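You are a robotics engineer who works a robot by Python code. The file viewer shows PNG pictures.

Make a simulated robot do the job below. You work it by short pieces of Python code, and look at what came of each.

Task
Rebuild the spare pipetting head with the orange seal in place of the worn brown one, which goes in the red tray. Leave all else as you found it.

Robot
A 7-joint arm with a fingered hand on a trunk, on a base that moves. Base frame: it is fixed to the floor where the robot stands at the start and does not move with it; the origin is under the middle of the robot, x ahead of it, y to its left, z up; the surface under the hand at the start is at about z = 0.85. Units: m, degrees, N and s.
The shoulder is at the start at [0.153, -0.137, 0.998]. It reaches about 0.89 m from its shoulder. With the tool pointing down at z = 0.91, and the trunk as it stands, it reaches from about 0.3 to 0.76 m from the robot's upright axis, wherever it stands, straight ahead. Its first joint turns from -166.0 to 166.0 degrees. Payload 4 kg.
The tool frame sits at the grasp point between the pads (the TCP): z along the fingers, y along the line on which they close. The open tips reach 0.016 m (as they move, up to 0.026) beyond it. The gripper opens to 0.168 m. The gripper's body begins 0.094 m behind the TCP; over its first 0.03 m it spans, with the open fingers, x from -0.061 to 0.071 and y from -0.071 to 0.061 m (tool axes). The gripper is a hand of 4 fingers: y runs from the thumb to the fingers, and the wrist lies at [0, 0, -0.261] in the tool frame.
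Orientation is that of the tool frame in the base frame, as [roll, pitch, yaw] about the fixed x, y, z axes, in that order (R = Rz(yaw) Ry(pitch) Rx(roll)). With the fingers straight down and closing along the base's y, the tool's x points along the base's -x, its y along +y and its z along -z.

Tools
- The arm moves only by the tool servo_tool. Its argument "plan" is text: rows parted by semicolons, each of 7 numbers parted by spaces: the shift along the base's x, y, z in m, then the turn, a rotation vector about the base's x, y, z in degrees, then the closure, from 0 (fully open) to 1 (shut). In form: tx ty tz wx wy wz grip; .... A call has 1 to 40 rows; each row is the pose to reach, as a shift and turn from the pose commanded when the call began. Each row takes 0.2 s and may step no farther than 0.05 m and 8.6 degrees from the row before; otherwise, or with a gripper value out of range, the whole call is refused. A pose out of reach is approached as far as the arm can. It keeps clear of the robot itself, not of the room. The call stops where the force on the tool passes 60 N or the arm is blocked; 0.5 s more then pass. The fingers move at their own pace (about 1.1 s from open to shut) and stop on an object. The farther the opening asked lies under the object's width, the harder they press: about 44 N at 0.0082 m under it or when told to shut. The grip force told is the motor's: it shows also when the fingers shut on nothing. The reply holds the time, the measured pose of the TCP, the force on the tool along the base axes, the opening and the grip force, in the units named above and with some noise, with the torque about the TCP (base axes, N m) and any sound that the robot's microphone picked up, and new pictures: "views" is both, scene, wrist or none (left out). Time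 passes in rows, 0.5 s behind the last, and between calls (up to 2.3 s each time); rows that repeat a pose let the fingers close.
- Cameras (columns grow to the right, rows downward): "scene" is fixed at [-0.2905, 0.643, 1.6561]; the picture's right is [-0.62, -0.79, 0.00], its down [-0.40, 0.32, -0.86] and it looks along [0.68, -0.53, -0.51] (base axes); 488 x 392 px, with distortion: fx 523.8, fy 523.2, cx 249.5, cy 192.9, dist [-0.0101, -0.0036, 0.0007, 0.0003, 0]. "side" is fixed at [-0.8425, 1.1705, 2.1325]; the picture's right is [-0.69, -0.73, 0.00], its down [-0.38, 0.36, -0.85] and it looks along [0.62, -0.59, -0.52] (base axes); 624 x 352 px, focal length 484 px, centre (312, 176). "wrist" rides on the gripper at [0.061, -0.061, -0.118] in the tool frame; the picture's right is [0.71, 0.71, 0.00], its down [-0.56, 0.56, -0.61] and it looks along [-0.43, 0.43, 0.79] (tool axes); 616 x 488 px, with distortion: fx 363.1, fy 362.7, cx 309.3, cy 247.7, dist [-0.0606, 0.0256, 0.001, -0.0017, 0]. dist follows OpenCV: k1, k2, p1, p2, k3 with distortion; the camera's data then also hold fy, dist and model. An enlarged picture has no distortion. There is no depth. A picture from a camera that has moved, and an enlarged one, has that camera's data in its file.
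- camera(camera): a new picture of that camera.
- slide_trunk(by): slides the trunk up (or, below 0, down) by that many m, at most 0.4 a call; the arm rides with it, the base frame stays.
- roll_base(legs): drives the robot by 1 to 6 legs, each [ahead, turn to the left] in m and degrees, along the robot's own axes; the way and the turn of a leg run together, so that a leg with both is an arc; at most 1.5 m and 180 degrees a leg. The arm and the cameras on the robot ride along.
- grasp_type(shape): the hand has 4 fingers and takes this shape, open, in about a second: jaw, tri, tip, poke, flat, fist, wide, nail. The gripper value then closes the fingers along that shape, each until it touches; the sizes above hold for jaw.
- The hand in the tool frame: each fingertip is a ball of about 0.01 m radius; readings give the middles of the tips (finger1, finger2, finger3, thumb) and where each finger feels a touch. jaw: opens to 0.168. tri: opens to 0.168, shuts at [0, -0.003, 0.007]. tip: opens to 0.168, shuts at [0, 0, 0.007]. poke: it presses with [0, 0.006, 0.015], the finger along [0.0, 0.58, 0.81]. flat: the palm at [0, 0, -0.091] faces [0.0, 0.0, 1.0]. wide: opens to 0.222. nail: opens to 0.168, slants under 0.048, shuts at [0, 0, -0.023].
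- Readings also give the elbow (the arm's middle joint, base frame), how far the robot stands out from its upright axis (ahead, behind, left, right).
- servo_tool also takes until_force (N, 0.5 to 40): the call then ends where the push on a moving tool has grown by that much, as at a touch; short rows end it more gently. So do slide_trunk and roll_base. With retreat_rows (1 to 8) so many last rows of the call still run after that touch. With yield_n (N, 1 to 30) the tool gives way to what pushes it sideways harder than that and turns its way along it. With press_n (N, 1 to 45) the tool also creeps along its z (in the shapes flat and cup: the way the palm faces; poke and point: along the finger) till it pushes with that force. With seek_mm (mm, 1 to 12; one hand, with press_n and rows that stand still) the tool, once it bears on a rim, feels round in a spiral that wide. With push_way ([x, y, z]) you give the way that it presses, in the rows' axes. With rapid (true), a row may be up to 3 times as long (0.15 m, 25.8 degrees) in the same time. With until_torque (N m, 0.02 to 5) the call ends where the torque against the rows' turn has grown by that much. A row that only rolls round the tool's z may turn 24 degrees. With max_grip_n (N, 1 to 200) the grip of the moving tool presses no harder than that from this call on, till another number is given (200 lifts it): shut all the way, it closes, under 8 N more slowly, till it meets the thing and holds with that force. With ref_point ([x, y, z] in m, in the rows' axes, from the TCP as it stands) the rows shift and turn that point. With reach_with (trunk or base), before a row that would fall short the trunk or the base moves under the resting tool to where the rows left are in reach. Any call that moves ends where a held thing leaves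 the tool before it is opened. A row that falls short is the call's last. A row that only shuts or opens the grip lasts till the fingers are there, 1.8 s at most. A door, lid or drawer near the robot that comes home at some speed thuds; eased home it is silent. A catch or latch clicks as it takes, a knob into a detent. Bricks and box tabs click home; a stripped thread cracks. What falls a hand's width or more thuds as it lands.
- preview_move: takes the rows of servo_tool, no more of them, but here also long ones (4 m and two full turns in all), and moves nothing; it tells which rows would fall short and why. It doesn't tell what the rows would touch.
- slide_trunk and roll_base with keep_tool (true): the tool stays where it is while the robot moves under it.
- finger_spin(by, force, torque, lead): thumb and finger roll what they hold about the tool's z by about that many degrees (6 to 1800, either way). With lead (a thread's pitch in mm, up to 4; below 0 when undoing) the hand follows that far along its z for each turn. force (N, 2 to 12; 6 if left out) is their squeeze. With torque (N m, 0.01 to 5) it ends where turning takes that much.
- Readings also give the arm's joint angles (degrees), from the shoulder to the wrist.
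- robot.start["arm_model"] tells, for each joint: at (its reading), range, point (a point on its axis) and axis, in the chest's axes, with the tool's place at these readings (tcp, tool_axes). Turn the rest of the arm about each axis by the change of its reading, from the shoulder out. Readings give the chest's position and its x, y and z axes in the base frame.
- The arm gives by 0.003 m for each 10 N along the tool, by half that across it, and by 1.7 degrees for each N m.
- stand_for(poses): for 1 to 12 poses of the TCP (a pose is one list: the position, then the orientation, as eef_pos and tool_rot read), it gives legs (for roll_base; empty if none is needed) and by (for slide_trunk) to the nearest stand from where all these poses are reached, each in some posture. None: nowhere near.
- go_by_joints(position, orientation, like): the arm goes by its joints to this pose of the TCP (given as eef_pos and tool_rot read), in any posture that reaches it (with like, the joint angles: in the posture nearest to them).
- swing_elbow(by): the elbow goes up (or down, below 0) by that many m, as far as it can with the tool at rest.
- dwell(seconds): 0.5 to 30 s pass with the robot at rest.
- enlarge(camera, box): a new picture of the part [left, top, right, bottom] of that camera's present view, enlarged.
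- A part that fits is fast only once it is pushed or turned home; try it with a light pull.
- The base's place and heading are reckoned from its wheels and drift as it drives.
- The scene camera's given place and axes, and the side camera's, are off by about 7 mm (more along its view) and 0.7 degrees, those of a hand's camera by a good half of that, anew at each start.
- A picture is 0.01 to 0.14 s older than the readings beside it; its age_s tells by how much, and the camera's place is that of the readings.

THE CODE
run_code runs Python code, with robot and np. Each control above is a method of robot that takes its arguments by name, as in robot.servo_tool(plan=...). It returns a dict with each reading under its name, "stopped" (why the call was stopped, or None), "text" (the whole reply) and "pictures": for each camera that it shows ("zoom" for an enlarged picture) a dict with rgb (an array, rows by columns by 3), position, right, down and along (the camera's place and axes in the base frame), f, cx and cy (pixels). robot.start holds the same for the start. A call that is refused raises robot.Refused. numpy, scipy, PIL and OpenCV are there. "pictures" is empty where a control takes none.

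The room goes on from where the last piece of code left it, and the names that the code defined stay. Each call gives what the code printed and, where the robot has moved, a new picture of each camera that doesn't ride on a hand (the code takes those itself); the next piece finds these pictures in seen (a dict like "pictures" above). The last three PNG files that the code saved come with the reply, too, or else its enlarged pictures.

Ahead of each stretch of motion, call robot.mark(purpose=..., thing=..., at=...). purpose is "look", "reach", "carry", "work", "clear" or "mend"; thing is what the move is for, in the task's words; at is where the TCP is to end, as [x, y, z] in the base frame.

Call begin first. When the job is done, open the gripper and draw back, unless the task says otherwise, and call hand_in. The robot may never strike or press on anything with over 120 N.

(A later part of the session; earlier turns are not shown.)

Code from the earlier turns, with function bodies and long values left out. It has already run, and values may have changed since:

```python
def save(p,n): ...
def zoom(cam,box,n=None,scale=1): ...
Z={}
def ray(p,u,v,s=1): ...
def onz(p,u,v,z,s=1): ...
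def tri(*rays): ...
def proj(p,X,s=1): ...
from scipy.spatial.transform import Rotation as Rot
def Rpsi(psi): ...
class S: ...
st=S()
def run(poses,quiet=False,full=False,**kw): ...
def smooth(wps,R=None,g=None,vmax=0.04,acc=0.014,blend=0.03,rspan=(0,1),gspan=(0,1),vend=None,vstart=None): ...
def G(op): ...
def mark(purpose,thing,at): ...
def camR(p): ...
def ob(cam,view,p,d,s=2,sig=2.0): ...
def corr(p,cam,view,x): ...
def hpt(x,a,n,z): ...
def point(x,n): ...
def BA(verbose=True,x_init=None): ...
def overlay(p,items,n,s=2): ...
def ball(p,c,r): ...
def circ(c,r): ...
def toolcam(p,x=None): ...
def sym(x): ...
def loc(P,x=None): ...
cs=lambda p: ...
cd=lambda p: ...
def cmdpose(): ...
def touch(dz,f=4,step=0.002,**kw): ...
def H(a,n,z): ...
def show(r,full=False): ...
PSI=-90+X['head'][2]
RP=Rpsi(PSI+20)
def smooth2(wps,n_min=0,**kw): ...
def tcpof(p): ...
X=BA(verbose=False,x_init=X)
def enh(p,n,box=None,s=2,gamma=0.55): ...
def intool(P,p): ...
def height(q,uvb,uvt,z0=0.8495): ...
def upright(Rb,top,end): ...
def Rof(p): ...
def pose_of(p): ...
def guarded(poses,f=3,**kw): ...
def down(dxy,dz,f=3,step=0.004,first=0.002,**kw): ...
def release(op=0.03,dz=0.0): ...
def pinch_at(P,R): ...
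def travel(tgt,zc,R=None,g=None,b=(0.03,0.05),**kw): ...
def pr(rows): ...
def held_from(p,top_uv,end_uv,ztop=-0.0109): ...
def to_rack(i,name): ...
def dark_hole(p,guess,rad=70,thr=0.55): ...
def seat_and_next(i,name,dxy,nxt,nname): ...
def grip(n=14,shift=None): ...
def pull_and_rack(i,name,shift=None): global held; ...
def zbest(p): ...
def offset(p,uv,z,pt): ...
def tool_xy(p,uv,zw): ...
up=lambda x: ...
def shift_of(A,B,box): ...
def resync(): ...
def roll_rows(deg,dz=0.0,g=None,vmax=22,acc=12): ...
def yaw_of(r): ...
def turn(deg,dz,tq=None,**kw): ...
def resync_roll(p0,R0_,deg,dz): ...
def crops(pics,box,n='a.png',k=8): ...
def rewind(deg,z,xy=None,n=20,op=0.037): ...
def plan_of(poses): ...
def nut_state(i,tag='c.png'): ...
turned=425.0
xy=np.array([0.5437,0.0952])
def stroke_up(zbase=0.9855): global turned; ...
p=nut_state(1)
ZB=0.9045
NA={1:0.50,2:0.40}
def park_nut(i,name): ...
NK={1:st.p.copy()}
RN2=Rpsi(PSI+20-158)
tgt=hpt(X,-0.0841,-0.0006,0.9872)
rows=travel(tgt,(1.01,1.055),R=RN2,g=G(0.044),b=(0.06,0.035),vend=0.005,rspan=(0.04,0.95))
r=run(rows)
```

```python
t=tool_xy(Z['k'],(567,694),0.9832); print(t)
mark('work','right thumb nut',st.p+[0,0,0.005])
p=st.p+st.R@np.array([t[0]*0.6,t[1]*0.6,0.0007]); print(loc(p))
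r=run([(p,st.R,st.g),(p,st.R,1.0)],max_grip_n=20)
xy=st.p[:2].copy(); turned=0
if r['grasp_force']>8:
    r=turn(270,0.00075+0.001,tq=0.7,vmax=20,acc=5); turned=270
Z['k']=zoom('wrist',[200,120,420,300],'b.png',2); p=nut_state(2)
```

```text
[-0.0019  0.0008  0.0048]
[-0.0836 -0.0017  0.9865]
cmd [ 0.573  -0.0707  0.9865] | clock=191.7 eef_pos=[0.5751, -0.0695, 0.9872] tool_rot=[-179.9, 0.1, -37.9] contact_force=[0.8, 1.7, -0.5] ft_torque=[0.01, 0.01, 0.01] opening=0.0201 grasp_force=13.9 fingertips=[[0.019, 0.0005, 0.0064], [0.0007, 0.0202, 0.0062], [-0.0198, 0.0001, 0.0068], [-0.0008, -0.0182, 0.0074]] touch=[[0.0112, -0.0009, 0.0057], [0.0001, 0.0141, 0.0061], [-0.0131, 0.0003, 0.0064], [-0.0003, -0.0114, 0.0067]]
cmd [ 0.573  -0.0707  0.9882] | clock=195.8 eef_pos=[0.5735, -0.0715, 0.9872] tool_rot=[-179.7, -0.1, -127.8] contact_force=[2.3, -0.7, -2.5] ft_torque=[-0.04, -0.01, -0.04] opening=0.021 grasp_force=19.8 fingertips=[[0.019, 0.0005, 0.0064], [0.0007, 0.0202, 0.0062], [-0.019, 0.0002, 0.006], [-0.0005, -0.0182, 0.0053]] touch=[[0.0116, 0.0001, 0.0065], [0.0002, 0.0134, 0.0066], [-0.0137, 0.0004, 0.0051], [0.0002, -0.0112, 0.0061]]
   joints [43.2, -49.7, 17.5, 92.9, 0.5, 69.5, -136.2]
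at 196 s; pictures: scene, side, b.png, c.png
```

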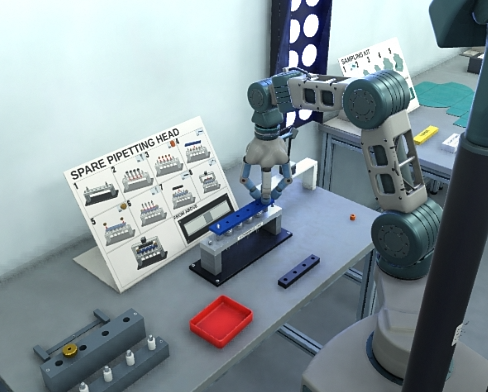

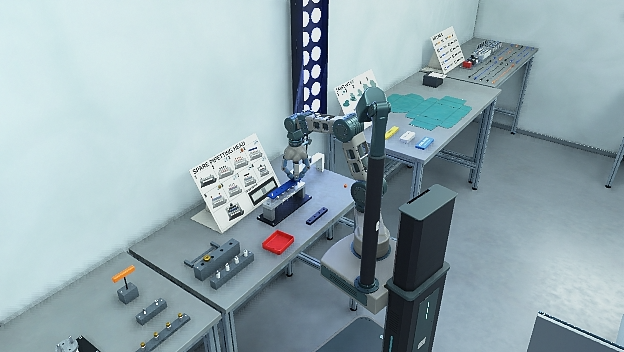

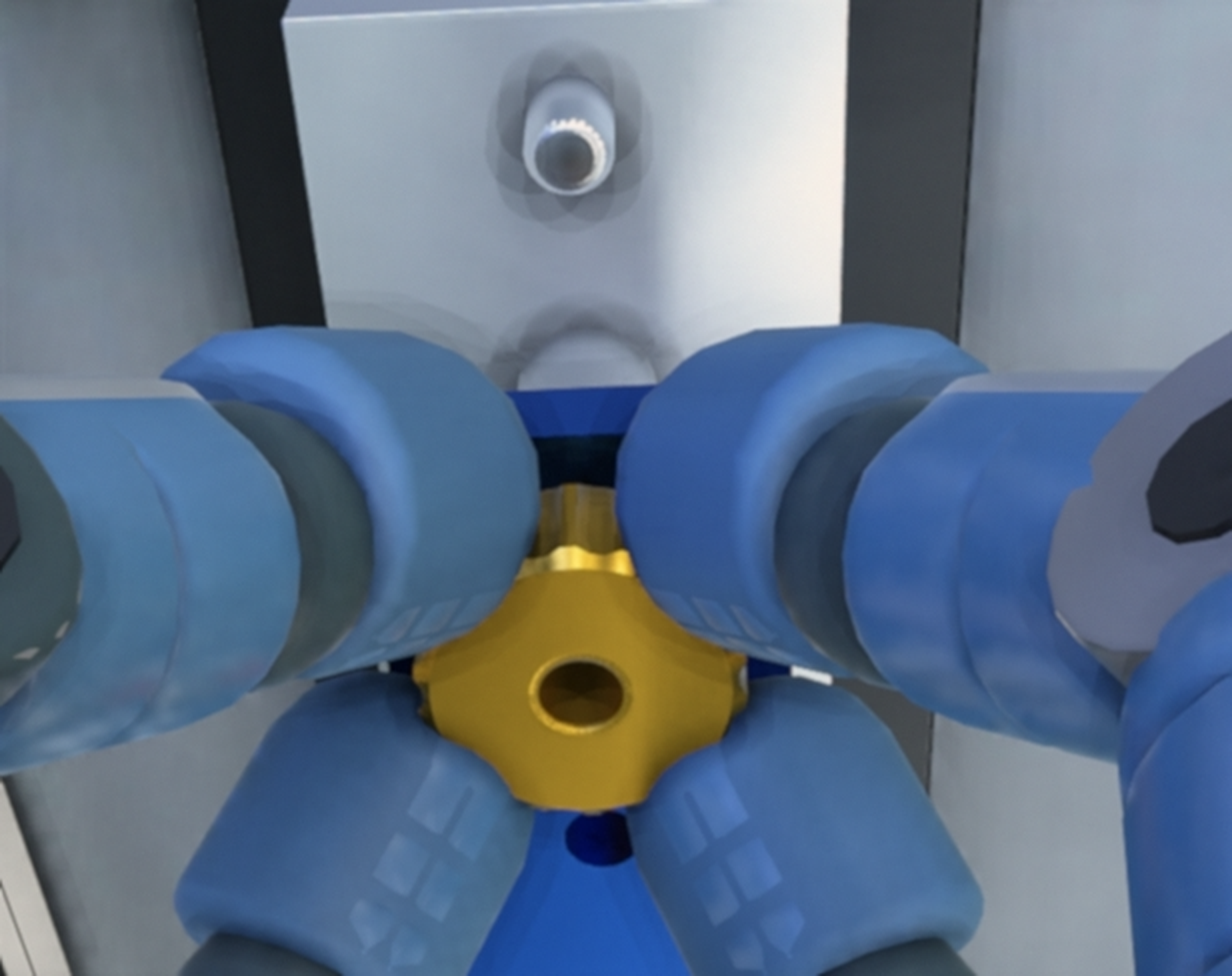

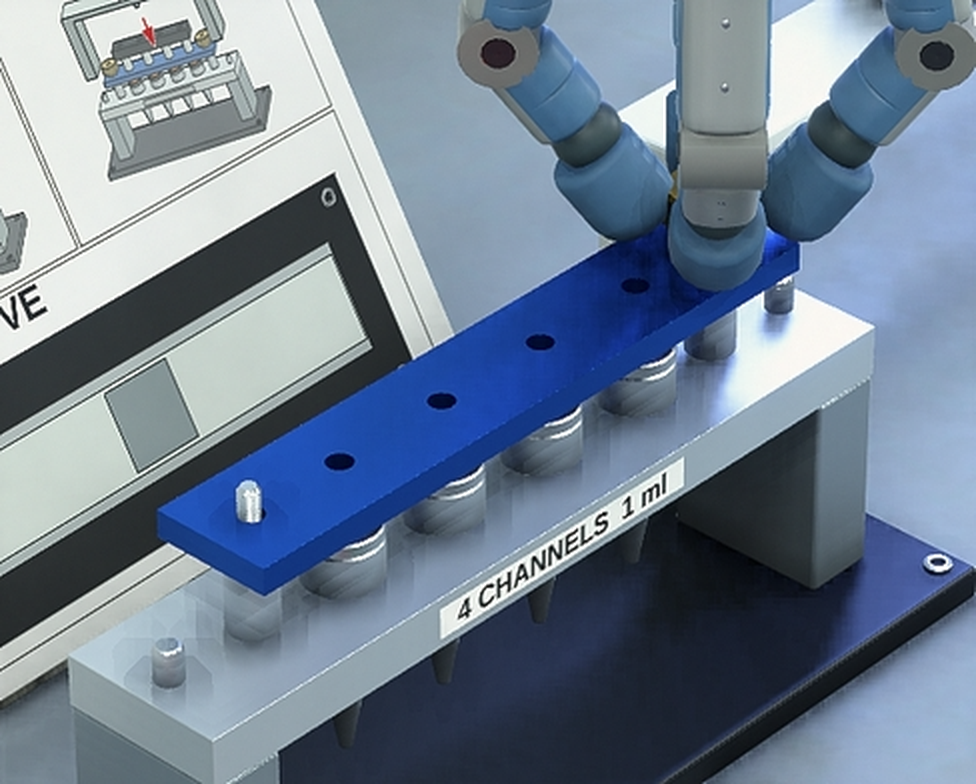

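```python
xy=np.array([0.5739,-0.0708])
def stroke_up(back,fwd,pre,zbase=0.9855):
    global turned
    z=max(0.9867,zbase+turned/360*0.001)
    r=rewind(-back,z,xy)
    if not(r['grasp_force']>8 and r['opening']>0.018): return None
    r=turn(fwd,fwd/360*0.001+pre,tq=0.6,vmax=22,acc=8); turned+=fwd
    print('turned',turned,'fz',r['contact_force'][2])
    return r
print(robot.preview_move(plan=plan_of(roll_rows(-292,vmax=23.5,acc=14)))['text'][:60])
for k,(b,f,pre) in enumerate([(292,296,0.001),(296,296,0.001),(296,296,0.001),(296,296,0.003)]):
    r=stroke_up(b,f,pre)
    if not r or r['stopped']: break
Z['k']=zoom('wrist',[200,120,420,300],'b.png',2); p=nut_state(2)
```

```text
every row is in reach
fingertips at the last pose, as now be
cmd [ 0.5739 -0.0708  0.9867] | clock=201.4 eef_pos=[0.5732, -0.07, 0.9867] tool_rot=[-179.8, 0.1, -59.8] contact_force=[0.2, 1.5, -0.2] ft_torque=[0.03, 0.01, -0.02] opening=0.0206 grasp_force=14.1 fingertips=[[0.019, 0.0005, 0.0064], [0.0001, 0.0216, 0.0064], [-0.0203, 0.0001, 0.0057], [-0.0005, -0.0182, 0.0053]] touch=[[0.0118, -0.001, 0.0052], [0.0013, 0.0145, 0.0054], [-0.0125, 0.0007, 0.0059], [-0.0013, -0.0108, 0.0055]]
cmd [ 0.5739 -0.0708  0.9885] | clock=205.2 eef_pos=[0.5725, -0.0699, 0.9886] tool_rot=[179.9, -0.3, -123.6] contact_force=[-1.5, -1.1, -3.3] ft_torque=[-0.02, -0.03, -0.03] opening=0.0202 grasp_force=20.2 fingertips=[[0.019, 0.0005, 0.0064], [0.0004, 0.0201, 0.0059], [-0.0192, 0.0001, 0.0062], [-0.0005, -0.0182, 0.0053]] touch=[[0.0114, 0.0003, 0.0061], [0.0001, 0.0137, 0.006], [-0.0134, -0.0001, 0.006], [0.0005, -0.0108, 0.006]]
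   joints [46.7, -54.0, 19.6, 90.2, 0.5, 70.4, -139.6]
turned 566 fz -3.3
cmd [ 0.5739 -0.0708  0.9871] | clock=210.9 eef_pos=[0.5749, -0.0696, 0.9858] tool_rot=[-179.8, 0.1, -60.0] contact_force=[-0.4, 0.6, -1.0] ft_torque=[-0.04, 0.0, -0.02] opening=0.021 grasp_force=14.3 fingertips=[[0.0184, 0.0003, 0.0055], [0.0003, 0.0213, 0.0061], [-0.02, 0.0003, 0.0061], [-0.0005, -0.0182, 0.0053]] touch=[[0.0122, 0.0004, 0.0057], [0.0008, 0.0133, 0.0055], [-0.0147, 0.0008, 0.0059], [-0.0011, -0.0107, 0.0063]]
cmd [ 0.5739 -0.0708  0.9889] | clock=214.7 eef_pos=[0.5732, -0.073, 0.9872] tool_rot=[179.9, 0.0, -124.0] contact_force=[-0.8, -0.8, -1.0] ft_torque=[0.0, -0.01, 0.01] opening=0.0207 grasp_force=19.9 fingertips=[[0.0184, 0.0003, 0.0055], [-0.0005, 0.02, 0.006], [-0.02, 0.0003, 0.0061], [-0.0005, -0.0182, 0.0053]] touch=[[0.0116, -0.0009, 0.0059], [0.001, 0.0136, 0.0064], [-0.0125, 0.0006, 0.0058], [-0.0011, -0.0116, 0.0065]]
   joints [45.2, -51.8, 18.8, 91.3, -0.1, 70.0, -139.2]
turned 862 fz -1.0
cmd [ 0.5739 -0.0708  0.9879] | clock=220.3 eef_pos=[0.5745, -0.0713, 0.9892] tool_rot=[-179.8, -0.2, -59.9] contact_force=[1.3, 0.2, 0.1] ft_torque=[0.0, 0.01, -0.07] opening=0.0214 grasp_force=12.9 fingertips=[[0.0184, 0.0003, 0.0055], [0.0005, 0.0213, 0.0073], [-0.0213, 0.0001, 0.0062], [-0.0005, -0.0182, 0.0053]] touch=[[0.0114, 0.0002, 0.0061], [-0.0019, 0.0148, 0.0067], [-0.0142, 0.0015, 0.0058], [-0.0011, -0.0114, 0.0055]]
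cmd [ 0.5739 -0.0708  0.9897] | clock=224.3 eef_pos=[0.5729, -0.0718, 0.9894] tool_rot=[179.8, -0.3, -124.2] contact_force=[-2.3, -3.4, -1.4] ft_torque=[-0.02, -0.02, -0.05] opening=0.0218 grasp_force=19.4 fingertips=[[0.0179, -0.0004, 0.0062], [0.0001, 0.0201, 0.0064], [-0.0211, 0.0006, 0.0064], [-0.0005, -0.0182, 0.0053]] touch=[[0.0115, -0.0008, 0.006], [0.0001, 0.014, 0.0055], [-0.0139, 0.0006, 0.0062], [-0.0015, -0.0121, 0.0065]]
   joints [46.4, -53.5, 19.4, 90.2, 0.3, 70.8, -139.0]
turned 1158 fz -1.4
cmd [ 0.5739 -0.0708  0.9887] | clock=230.0 eef_pos=[0.5763, -0.0711, 0.9872] tool_rot=[-179.8, 0.2, -59.7] contact_force=[2.1, 0.3, 0.2] ft_torque=[-0.01, 0.02, -0.04] opening=0.0226 grasp_force=14.0 fingertips=[[0.0182, 0.0004, 0.0063], [0.0004, 0.0222, 0.0059], [-0.0211, 0.0006, 0.0064], [0.0, -0.0177, 0.0061]] touch=[[0.0116, 0.001, 0.0065], [-0.0012, 0.0149, 0.0054], [-0.0136, 0.0014, 0.0061], [-0.0007, -0.0109, 0.0058]]
cmd [ 0.5739 -0.0708  0.9925] | clock=233.9 eef_pos=[0.5755, -0.0712, 0.9939] tool_rot=[-179.8, 0.0, -123.8] contact_force=[0.4, 0.7, -0.1] ft_torque=[-0.06, 0.01, 0.01] opening=0.0225 grasp_force=19.4 fingertips=[[0.0173, 0.0001, 0.0044], [0.0004, 0.0222, 0.0059], [-0.0211, 0.0006, 0.0064], [0.0, -0.0162, 0.0052]] touch=[[0.0112, 0.0029, 0.0067], [-0.0006, 0.0161, 0.006], [-0.0148, 0.0012, 0.0056], [-0.0009, -0.0099, 0.0047]]
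   joints [45.7, -52.8, 18.9, 89.9, 0.5, 71.1, -139.6]
turned 1454 fz -0.1
at 234 s; pictures: scene, side, b.png, c.png
```

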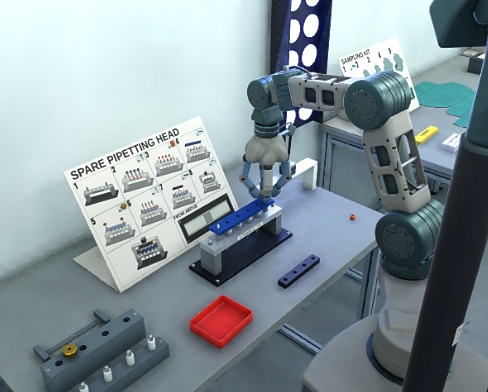

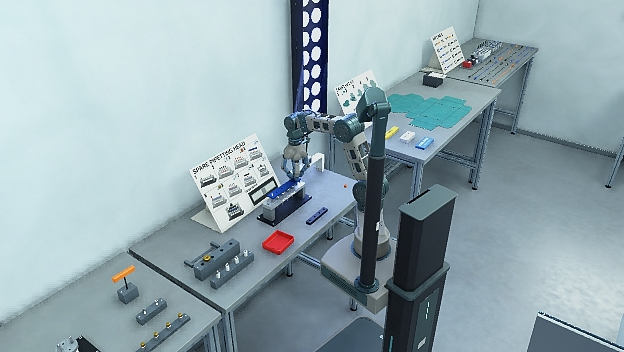

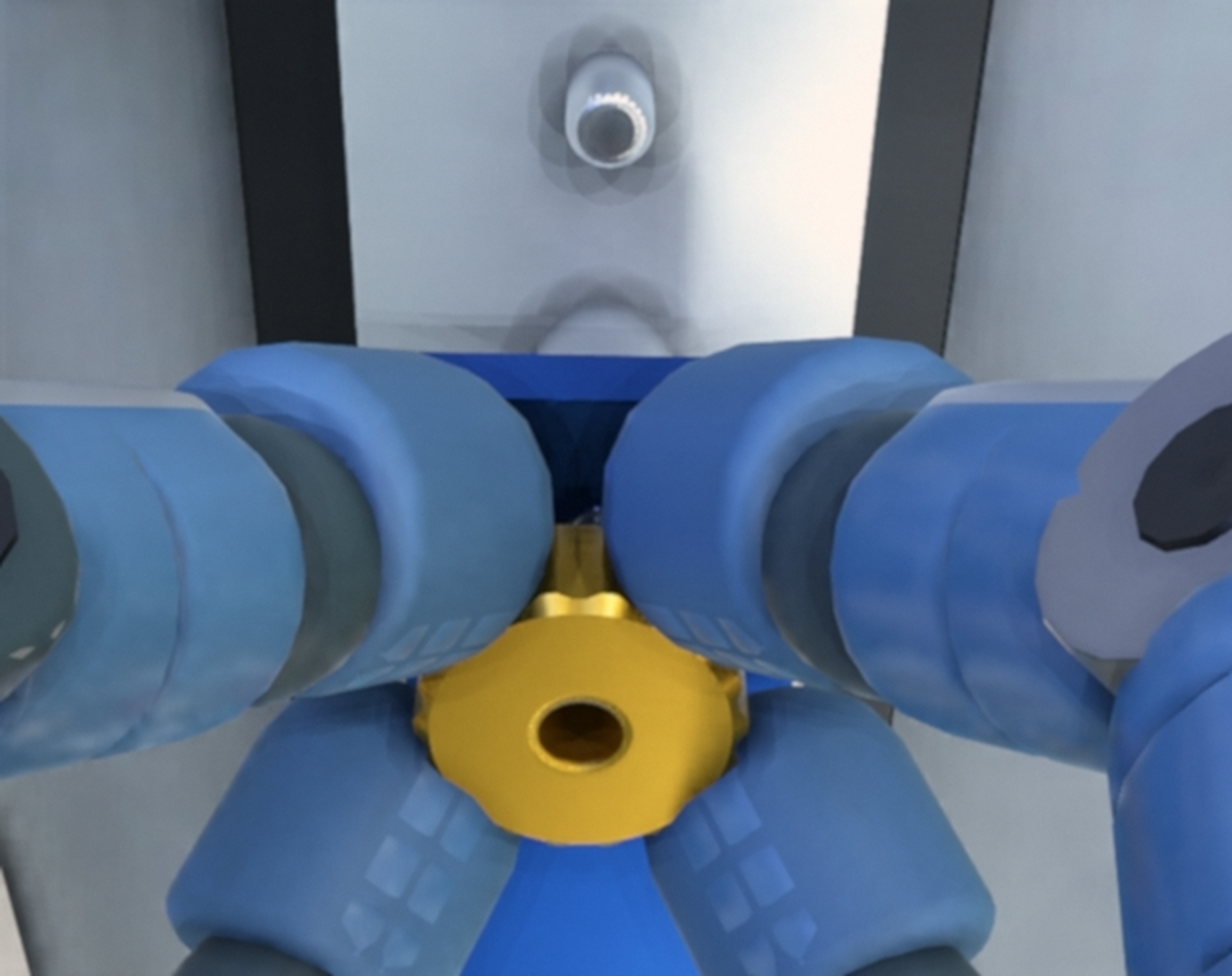

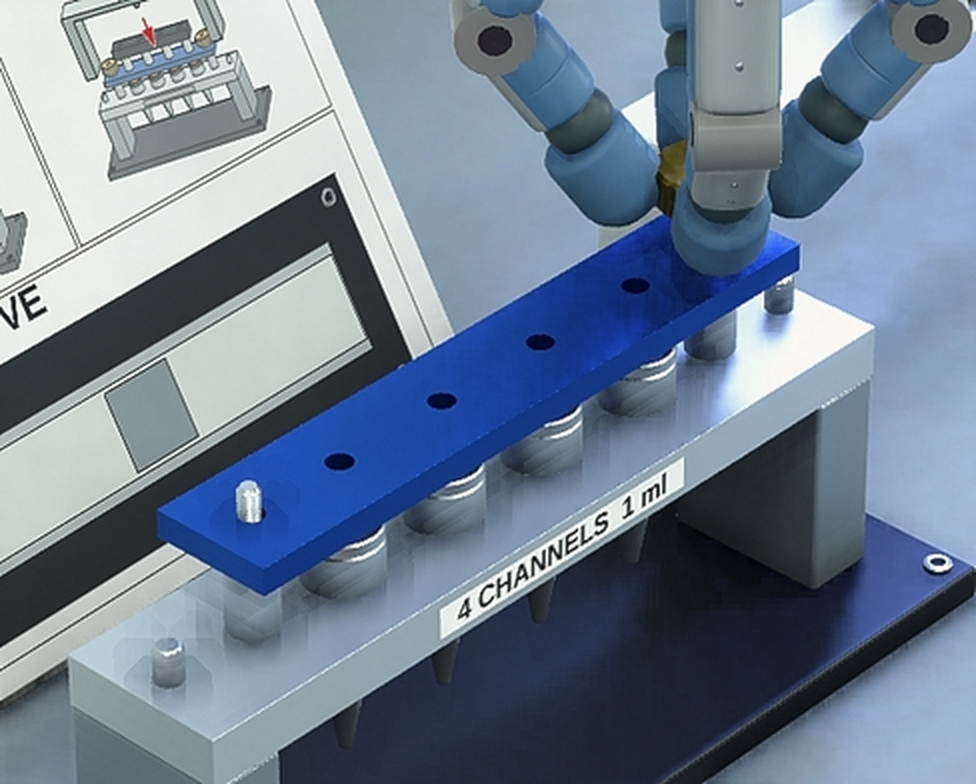

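```python
def park_nut(i,name,off=(0,0)):
    tgt=hpt(X,NA[i],-0.030,ZB+0.018+0.006)-RP@np.array([off[0],off[1],0])
    mark('carry',name,tgt-[0,0,0.006])
    rows=smooth([st.p+[0,0,0.05],np.r_[tgt[:2],1.01],tgt],R=RP,blend=[0.025,0.05],vend=0.007,vstart=0.005,rspan=(0.04,0.92)); print(len(rows)); pr(rows[:7])
    print(robot.preview_move(plan=plan_of(rows))['text'][:40])
    r=run(rows)
    r=down((0,0),0.012,f=2.5,step=0.002)
    Z['k']=zoom('wrist',[200,120,420,300],'b.png',2); print(loc(tcpof(Z['k'])),loc(st.p))
    return r
r=park_nut(2,'right thumb nut',(-0.0018,0.003))
zoom('scene',[70,290,170,370],'c.png',2);
```

```text
24
(-0.084 -0.001 0.995) (-0.084 -0.001 1.003) (-0.084 -0.001 1.015) (-0.081 -0.001 1.031) (-0.063 -0.002 1.041) (-0.037 -0.004 1.039) (-0.007 -0.006 1.037)
every row is in reach
fingertips at the 
cmd [0.4571 0.4006 0.9285] | clock=239.3 eef_pos=[0.4571, 0.3999, 0.929] tool_rot=[-179.8, -0.5, 120.0] contact_force=[0.2, 0.0, 0.0] ft_torque=[0.02, 0.0, -0.01] opening=0.0217 grasp_force=20.1 fingertips=[[0.0173, 0.0001, 0.0044], [0.0002, 0.0208, 0.0065], [-0.0211, 0.0006, 0.0064], [0.0002, -0.0169, 0.0051]] touch=[[0.0108, 0.0027, 0.0054], [-0.0015, 0.015, 0.0062], [-0.0154, 0.0007, 0.0056], [-0.0014, -0.0099, 0.0049]]
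cmd [0.4571 0.4006 0.9221] | clock=240.8 eef_pos=[0.457, 0.4018, 0.9233] tool_rot=[179.9, 0.1, 120.1] contact_force=[0.0, -0.7, -0.1] ft_torque=[0.01, -0.02, -0.01] opening=0.0215 grasp_force=20.2 fingertips=[[0.0173, 0.0001, 0.0044], [0.0002, 0.0208, 0.0065], [-0.0211, 0.0006, 0.0064], [-0.0007, -0.0168, 0.0058]] touch=[[0.0102, 0.0019, 0.0062], [-0.0019, 0.0145, 0.0063], [-0.0155, 0.0011, 0.0069], [-0.0013, -0.0101, 0.0059]]
    stopped in row 5: the force on the tool changed by as much as was asked; the commanded pose now lies on the row's line, as far along as the tool got
[ 0.4008 -0.0335  0.9244] [ 0.4007 -0.0334  0.9221]
at 241 s; pictures: scene, side, b.png, c.png
```

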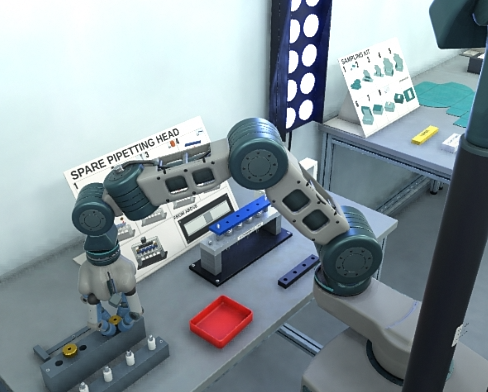

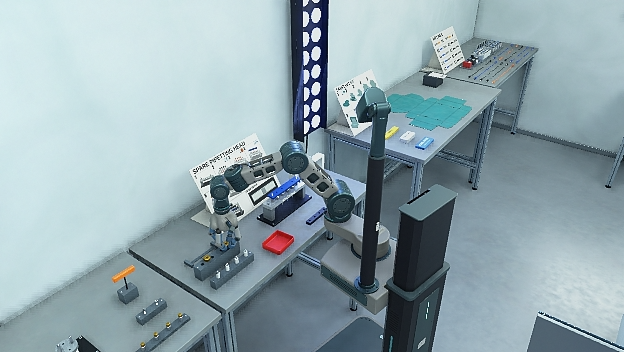

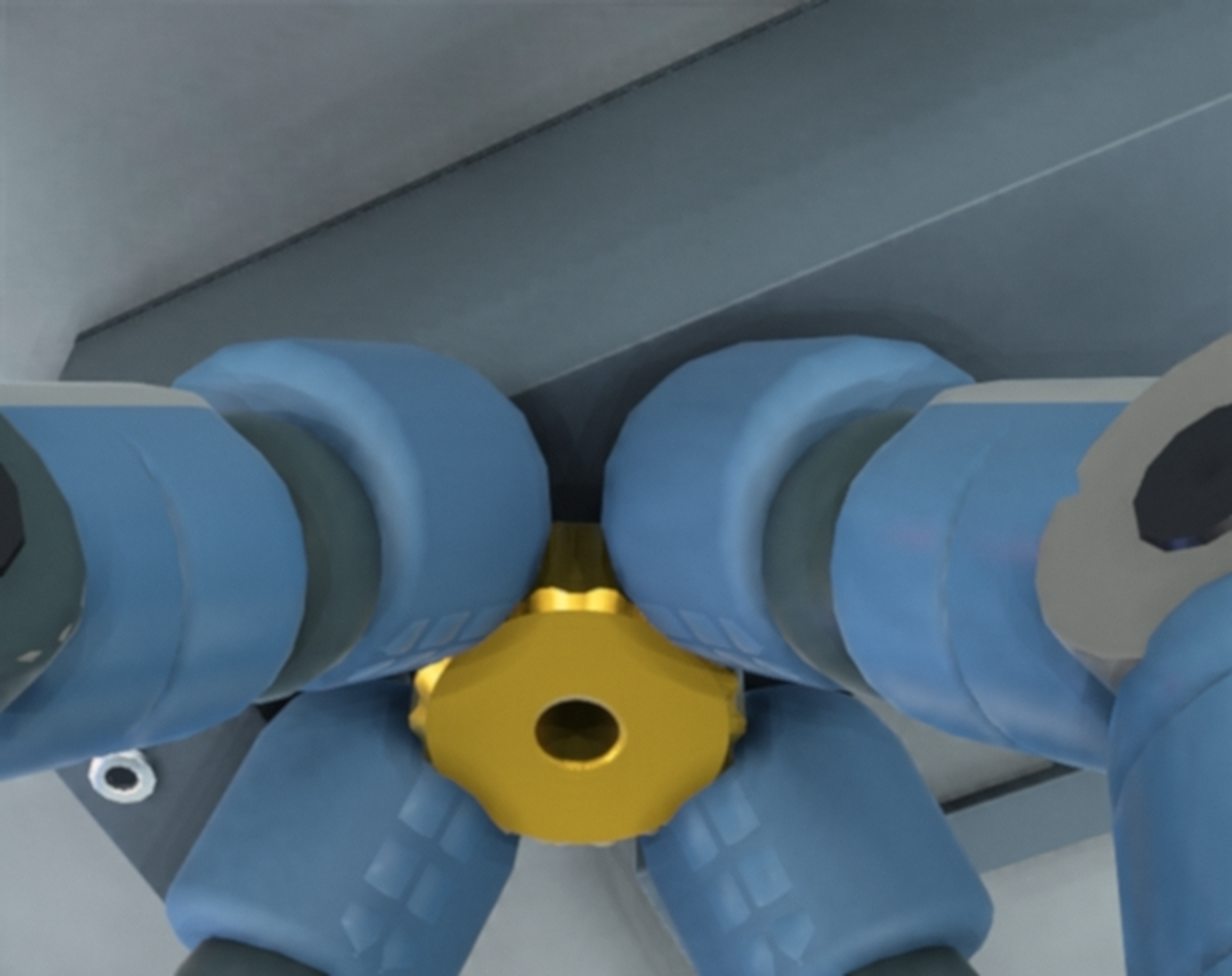

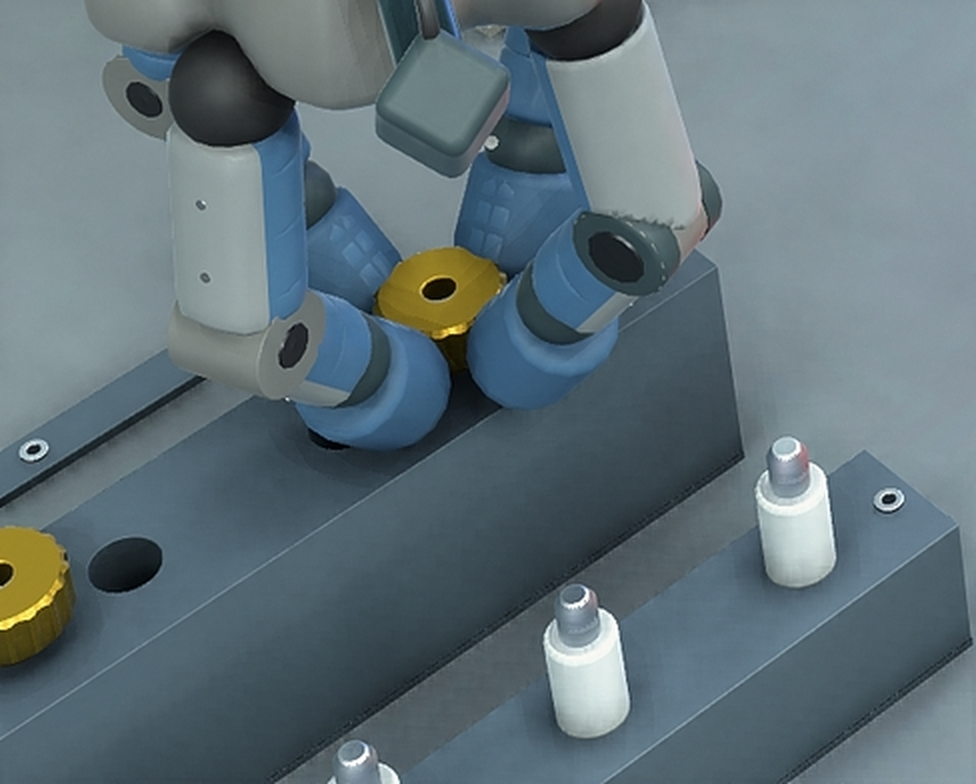

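```python
NK[2]=st.p+st.R@np.array([-0.002,0.0025,0])
mark('clear','right thumb nut',st.p+[0,0,0.05])
release(0.044)
R45=Rpsi(PSI+45)
tgt=hpt(X,0.0003,-0.0008,0.9700)
mark('reach','blue plate',tgt)
rows=travel(tgt,(1.0,1.045),R=R45,g=G(0.08),b=(0.05,0.035),vend=0.005,rspan=(0.1,0.85),gspan=(0.15,0.6)); pr(rows)
r=run(rows); print(r['joint angles'])
Z['k']=zoom('wrist',[150,110,470,365],'a.png',2); print(loc(pose_of(Z['k'])[0]),loc(st.p))
save(robot.camera(camera='wrist')['pictures']['wrist'],'b.png')
Z['p0']=zoom('scene',[195,175,290,255],'c.png',2)
```

```text
cmd [0.4571 0.4006 0.9221] | clock=242.9 eef_pos=[0.4581, 0.4006, 0.9239] tool_rot=[179.9, 0.3, 119.9] contact_force=[0.4, -1.2, 3.9] ft_torque=[-0.13, -0.06, -0.02] opening=0.0468 grasp_force=0.0 fingertips=[[0.0317, -0.0009, 0.0058], [0.0001, 0.0318, 0.0059], [-0.0342, 0.0001, 0.0066], [-0.0001, -0.0327, 0.0056]] touch=[None, None, [-0.0345, -0.0013, 0.0181], None]
    mean force: [0.07, -0.05, 1.22]
(0.401 -0.033 0.929) (0.401 -0.033 0.950) (0.393 -0.033 0.982) (0.362 -0.030 1.004) (0.324 -0.027 1.009) (0.285 -0.024 1.013) (0.247 -0.021 1.017) (0.209 -0.018 1.022) (0.170 -0.015 1.026) (0.132 -0.012 1.030) (0.093 -0.008 1.035) (0.058 -0.006 1.039) (0.027 -0.003 1.041) (0.005 -0.001 1.030) (0.000 -0.001 1.009) (0.000 -0.001 0.993) (0.000 -0.001 0.980) (0.000 -0.001 0.973) (0.000 -0.001 0.970)
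cmd [0.5592 0.0121 0.97  ] | clock=247.1 eef_pos=[0.5588, 0.0122, 0.9704] tool_rot=[-179.8, -0.1, 144.9] contact_force=[0.5, -0.9, 0.5] ft_torque=[-0.01, -0.03, -0.01] opening=0.0791 grasp_force=0.1 fingertips=[[0.0483, 0.0006, 0.0076], [-0.0002, 0.0493, 0.0075], [-0.0485, 0.0002, 0.0071], [0.0001, -0.0498, 0.007]]
[32.7, -48.6, 14.4, 100.8, 0.2, 65.1, -39.3]
[-0.0002 -0.0007  0.9694] [ 0.0003 -0.0008  0.97  ]
at 247 s; pictures: scene, side, a.png, b.png, c.png
```

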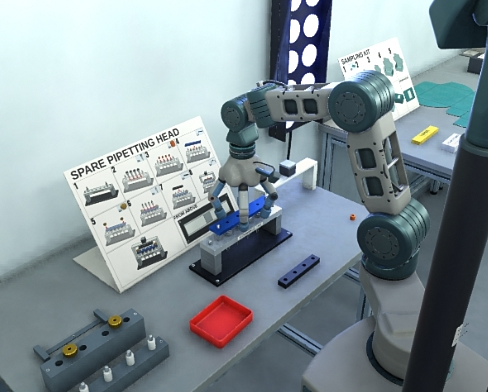

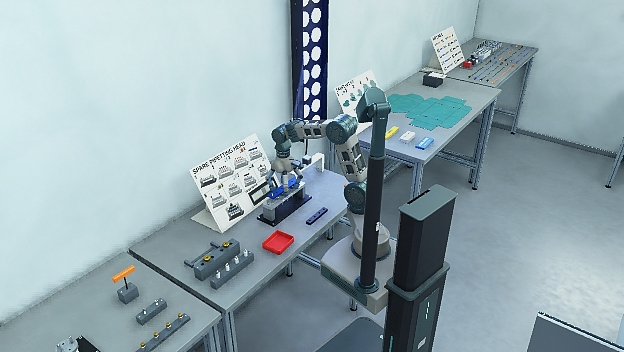

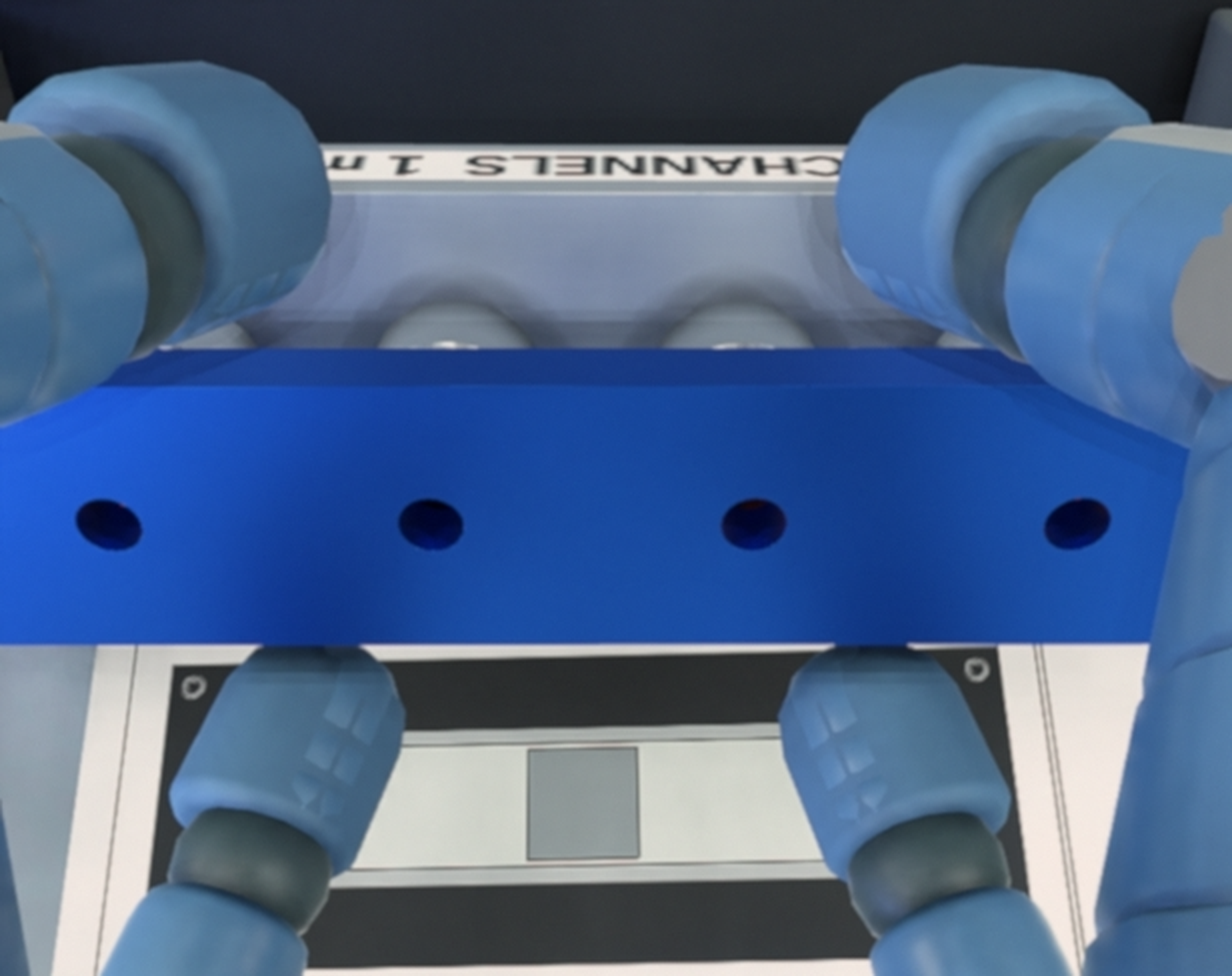

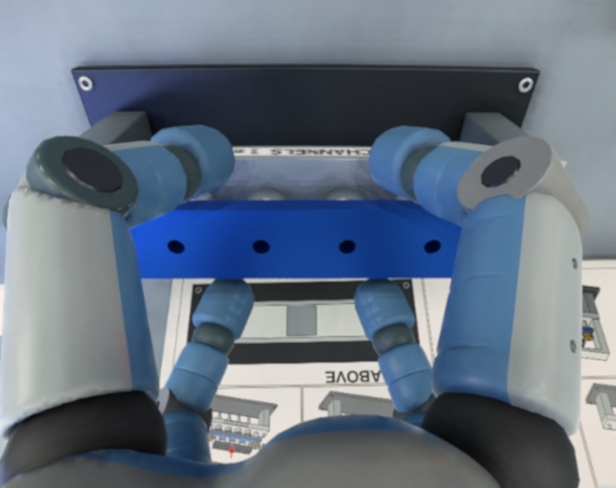

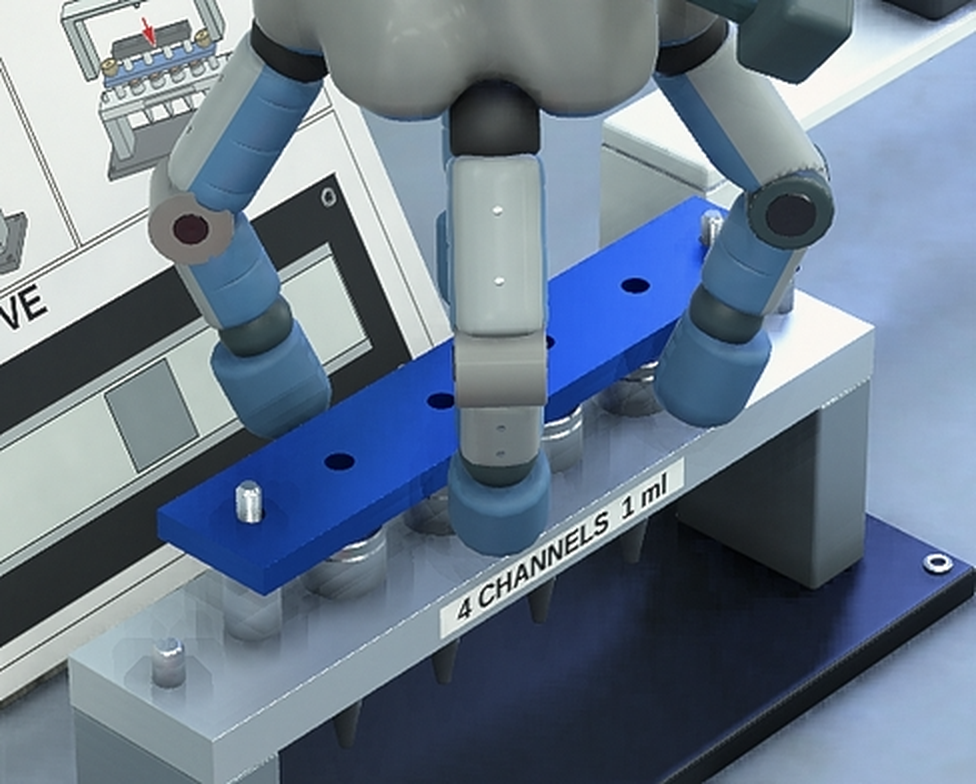

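```python
hs=np.array([tool_xy(Z['k'],uv,0.9673) for uv in [(109,524),(431,524),(754,524),(1077,524)]]); print(hs,hs.mean(0))
Z['plate_open']=Z['k']
r=grip(15); P_PLATE=st.p.copy()
Z['plate_g']=zoom('wrist',[150,110,470,365],'a.png',2)
if r['grasp_force']>8:
    mark('carry','blue plate',st.p+[0,0,0.026])
    r=guarded([(st.p+[0,0,z],st.R,1.0) for z in (0.002,0.005,0.009,0.013,0.017,0.021,0.026)],f=8)
    Z['plate_u']=zoom('wrist',[150,110,470,365],'b.png',2)
    Z['p1']=zoom('scene',[195,175,290,255],'c.png',2)
```

```text
[[-0.0373 -0.0377  0.0028]
 [-0.012  -0.0125  0.0028]
 [ 0.0134  0.0128  0.0028]
 [ 0.0388  0.0382  0.0028]] [0.0007 0.0002 0.0028]
cmd [0.5592 0.0121 0.97  ] | clock=248.8 eef_pos=[0.5588, 0.0124, 0.9701] tool_rot=[-179.8, -0.1, 144.9] contact_force=[-0.5, 0.4, 0.6] ft_torque=[0.0, -0.06, -0.01] opening=0.0531 grasp_force=15.2 fingertips=[[0.0359, 0.0, 0.0059], [-0.0001, 0.0342, 0.0065], [-0.0346, 0.0001, 0.0068], [0.0002, -0.0345, 0.0061]] touch=[[0.0312, 0.0054, 0.006], [0.0045, 0.0288, 0.0059], [-0.0295, -0.005, 0.0071], [-0.005, -0.0311, 0.0055]]
    mean force: [-0.01, -0.19, -0.02]
cmd [0.5592 0.0121 0.996 ] | clock=250.8 eef_pos=[0.5598, 0.0136, 0.9976] tool_rot=[-179.8, -0.1, 144.9] contact_force=[-0.1, -0.5, -1.2] ft_torque=[-0.04, 0.02, -0.02] opening=0.0531 grasp_force=14.8 fingertips=[[0.0359, 0.0, 0.0059], [-0.0001, 0.0342, 0.0065], [-0.0346, 0.0001, 0.0068], [0.0002, -0.0345, 0.0061]] touch=[[0.0308, 0.005, 0.0066], [0.0051, 0.029, 0.0061], [-0.0298, -0.0053, 0.007], [-0.005, -0.0306, 0.0061]]
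at 251 s; pictures: scene, side, a.png, b.png, c.png
```

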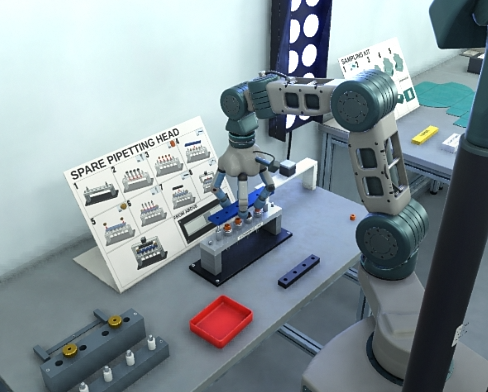

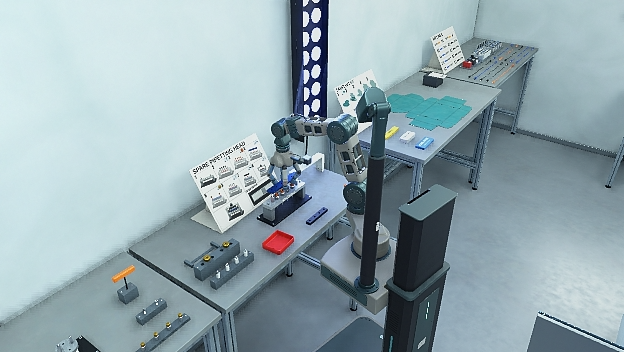

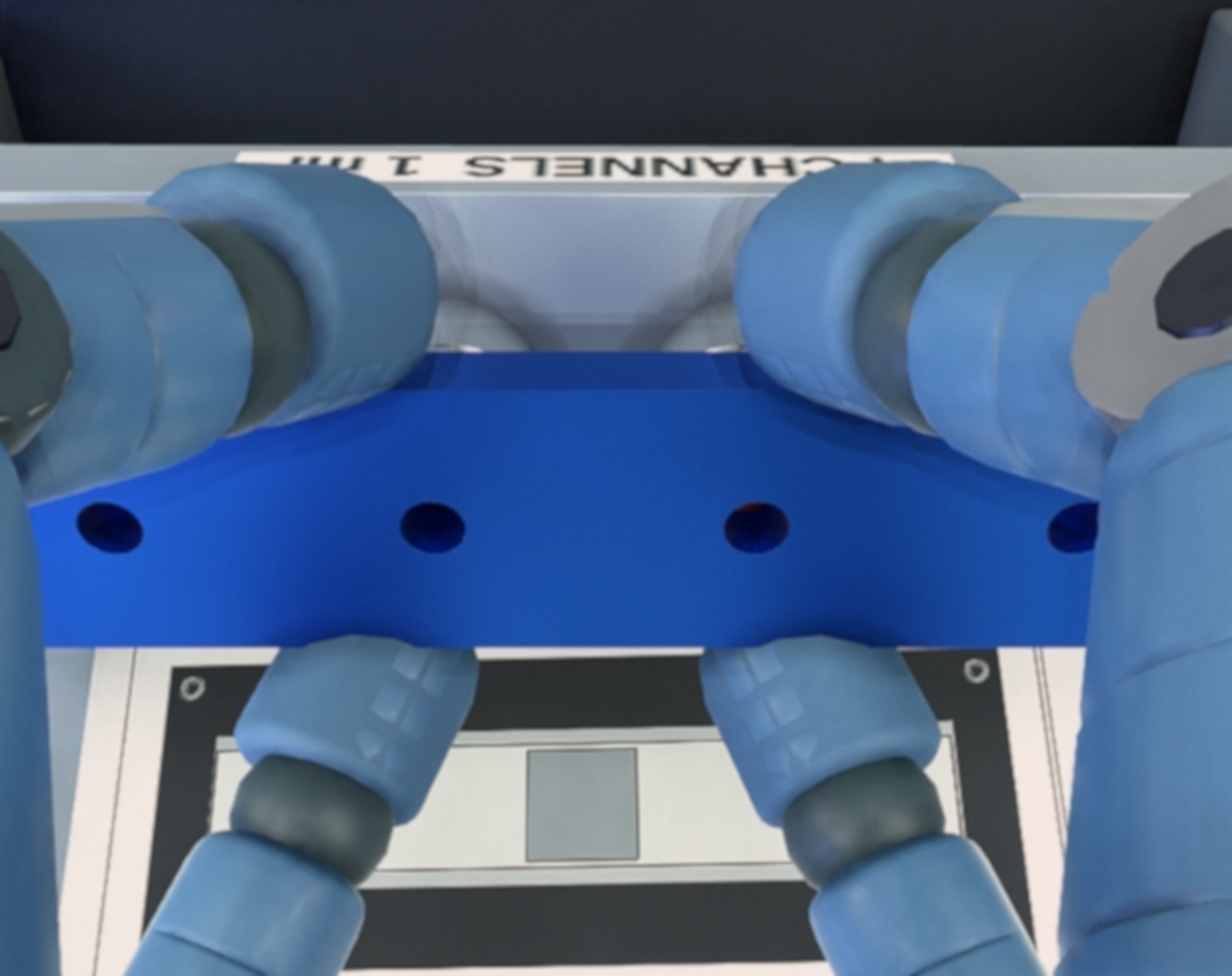

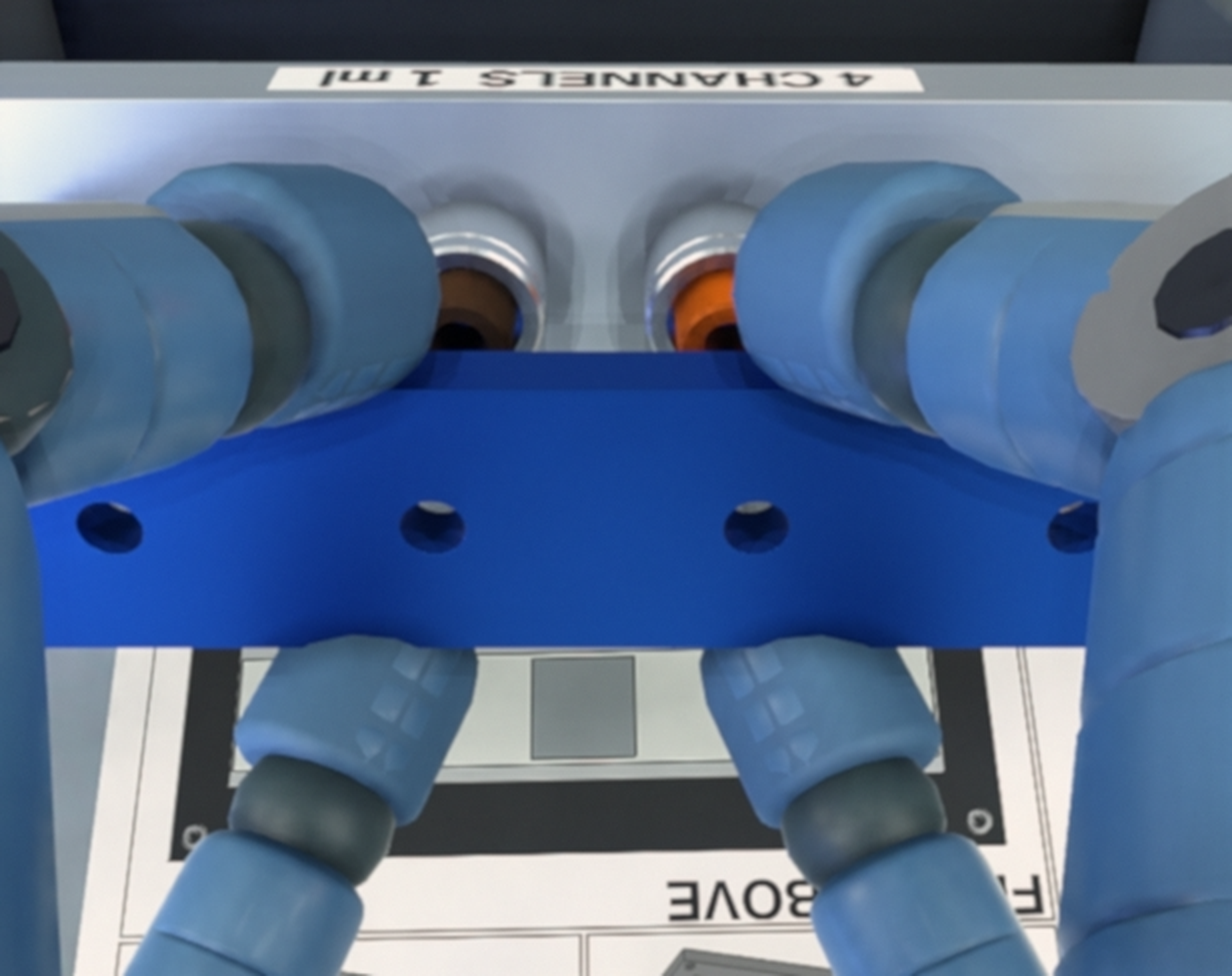

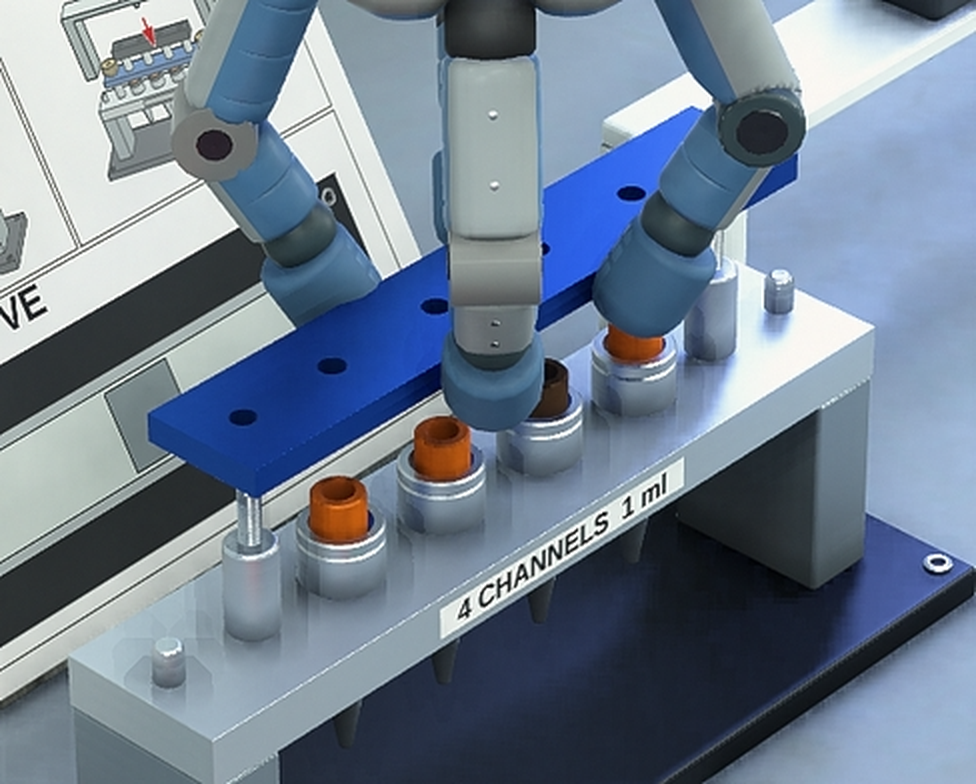

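```python
tgt=hpt(X,0.45,0.0595,0.862+0.0107+0.007)
mark('carry','blue plate',tgt-[0,0,0.007])
rows=smooth([st.p+[0,0,0.02],np.r_[tgt[:2],0.99],tgt],blend=[0.016,0.06],vend=0.007,vstart=0.008); pr(rows)
t=robot.preview_move(plan=plan_of(rows))['text']; print(t[:200])
if t.startswith('every'):
    r=run(rows)
    r=down((0,0),0.012,f=3,step=0.002)
    Z['k']=zoom('wrist',[150,110,470,365],'a.png',2); print(loc(pose_of(Z['k'])[0]),loc(st.p))
    zoom('scene',[10,270,160,390],'b.png',2)
    Z['open']=zoom('scene',[205,190,275,246],'c.png',2)
```

```text
(0.000 -0.001 1.000) (0.004 -0.000 1.011) (0.021 0.002 1.015) (0.047 0.005 1.013) (0.080 0.010 1.011) (0.118 0.015 1.009) (0.156 0.020 1.007) (0.194 0.025 1.005) (0.232 0.030 1.003) (0.269 0.035 1.000) (0.307 0.040 0.998) (0.345 0.045 0.996) (0.383 0.051 0.994) (0.420 0.055 0.987) (0.444 0.059 0.962) (0.450 0.059 0.933) (0.450 0.059 0.910) (0.450 0.059 0.894) (0.450 0.059 0.883) (0.450 0.059 0.880)
every row is in reach
fingertips at the last pose, as now bent (base frame): [[0.511, 0.486, 0.874], [0.56, 0.494, 0.874], [0.569, 0.446, 0.873], [0.521, 0.437, 0.874]]
cmd [0.54   0.4654 0.8797] | clock=255.2 eef_pos=[0.5414, 0.4649, 0.8781] tool_rot=[-179.7, -0.1, 144.9] contact_force=[0.0, 0.1, -1.4] ft_torque=[0.01, -0.01, 0.0] opening=0.0531 grasp_force=15.4 fingertips=[[0.0355, 0.0003, 0.006], [-0.0001, 0.0342, 0.0065], [-0.0338, 0.0006, 0.0061], [0.0002, -0.0345, 0.0061]] touch=[[0.0305, 0.0055, 0.0062], [0.0033, 0.029, 0.0059], [-0.0286, -0.0047, 0.0058], [-0.0055, -0.0298, 0.0061]]
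cmd [0.54   0.4654 0.8725] | clock=256.8 eef_pos=[0.5406, 0.465, 0.8727] tool_rot=[-179.7, -0.1, 144.9] contact_force=[0.4, -0.4, -0.9] ft_torque=[-0.01, 0.01, 0.02] opening=0.0531 grasp_force=15.3 fingertips=[[0.0355, 0.0003, 0.006], [-0.0001, 0.0342, 0.0065], [-0.0343, 0.0, 0.0066], [0.0002, -0.0345, 0.0061]] touch=[[0.0307, 0.0053, 0.0059], [0.004, 0.029, 0.0052], [-0.0294, -0.0041, 0.0064], [-0.0047, -0.0292, 0.0057]]
    stopped in row 6: the force on the tool changed by as much as was asked; the commanded pose now lies on the row's line, as far along as the tool got
[0.4509 0.0609 0.8729] [0.45   0.0595 0.8725]
at 257 s; pictures: scene, side, a.png, b.png, c.png
```

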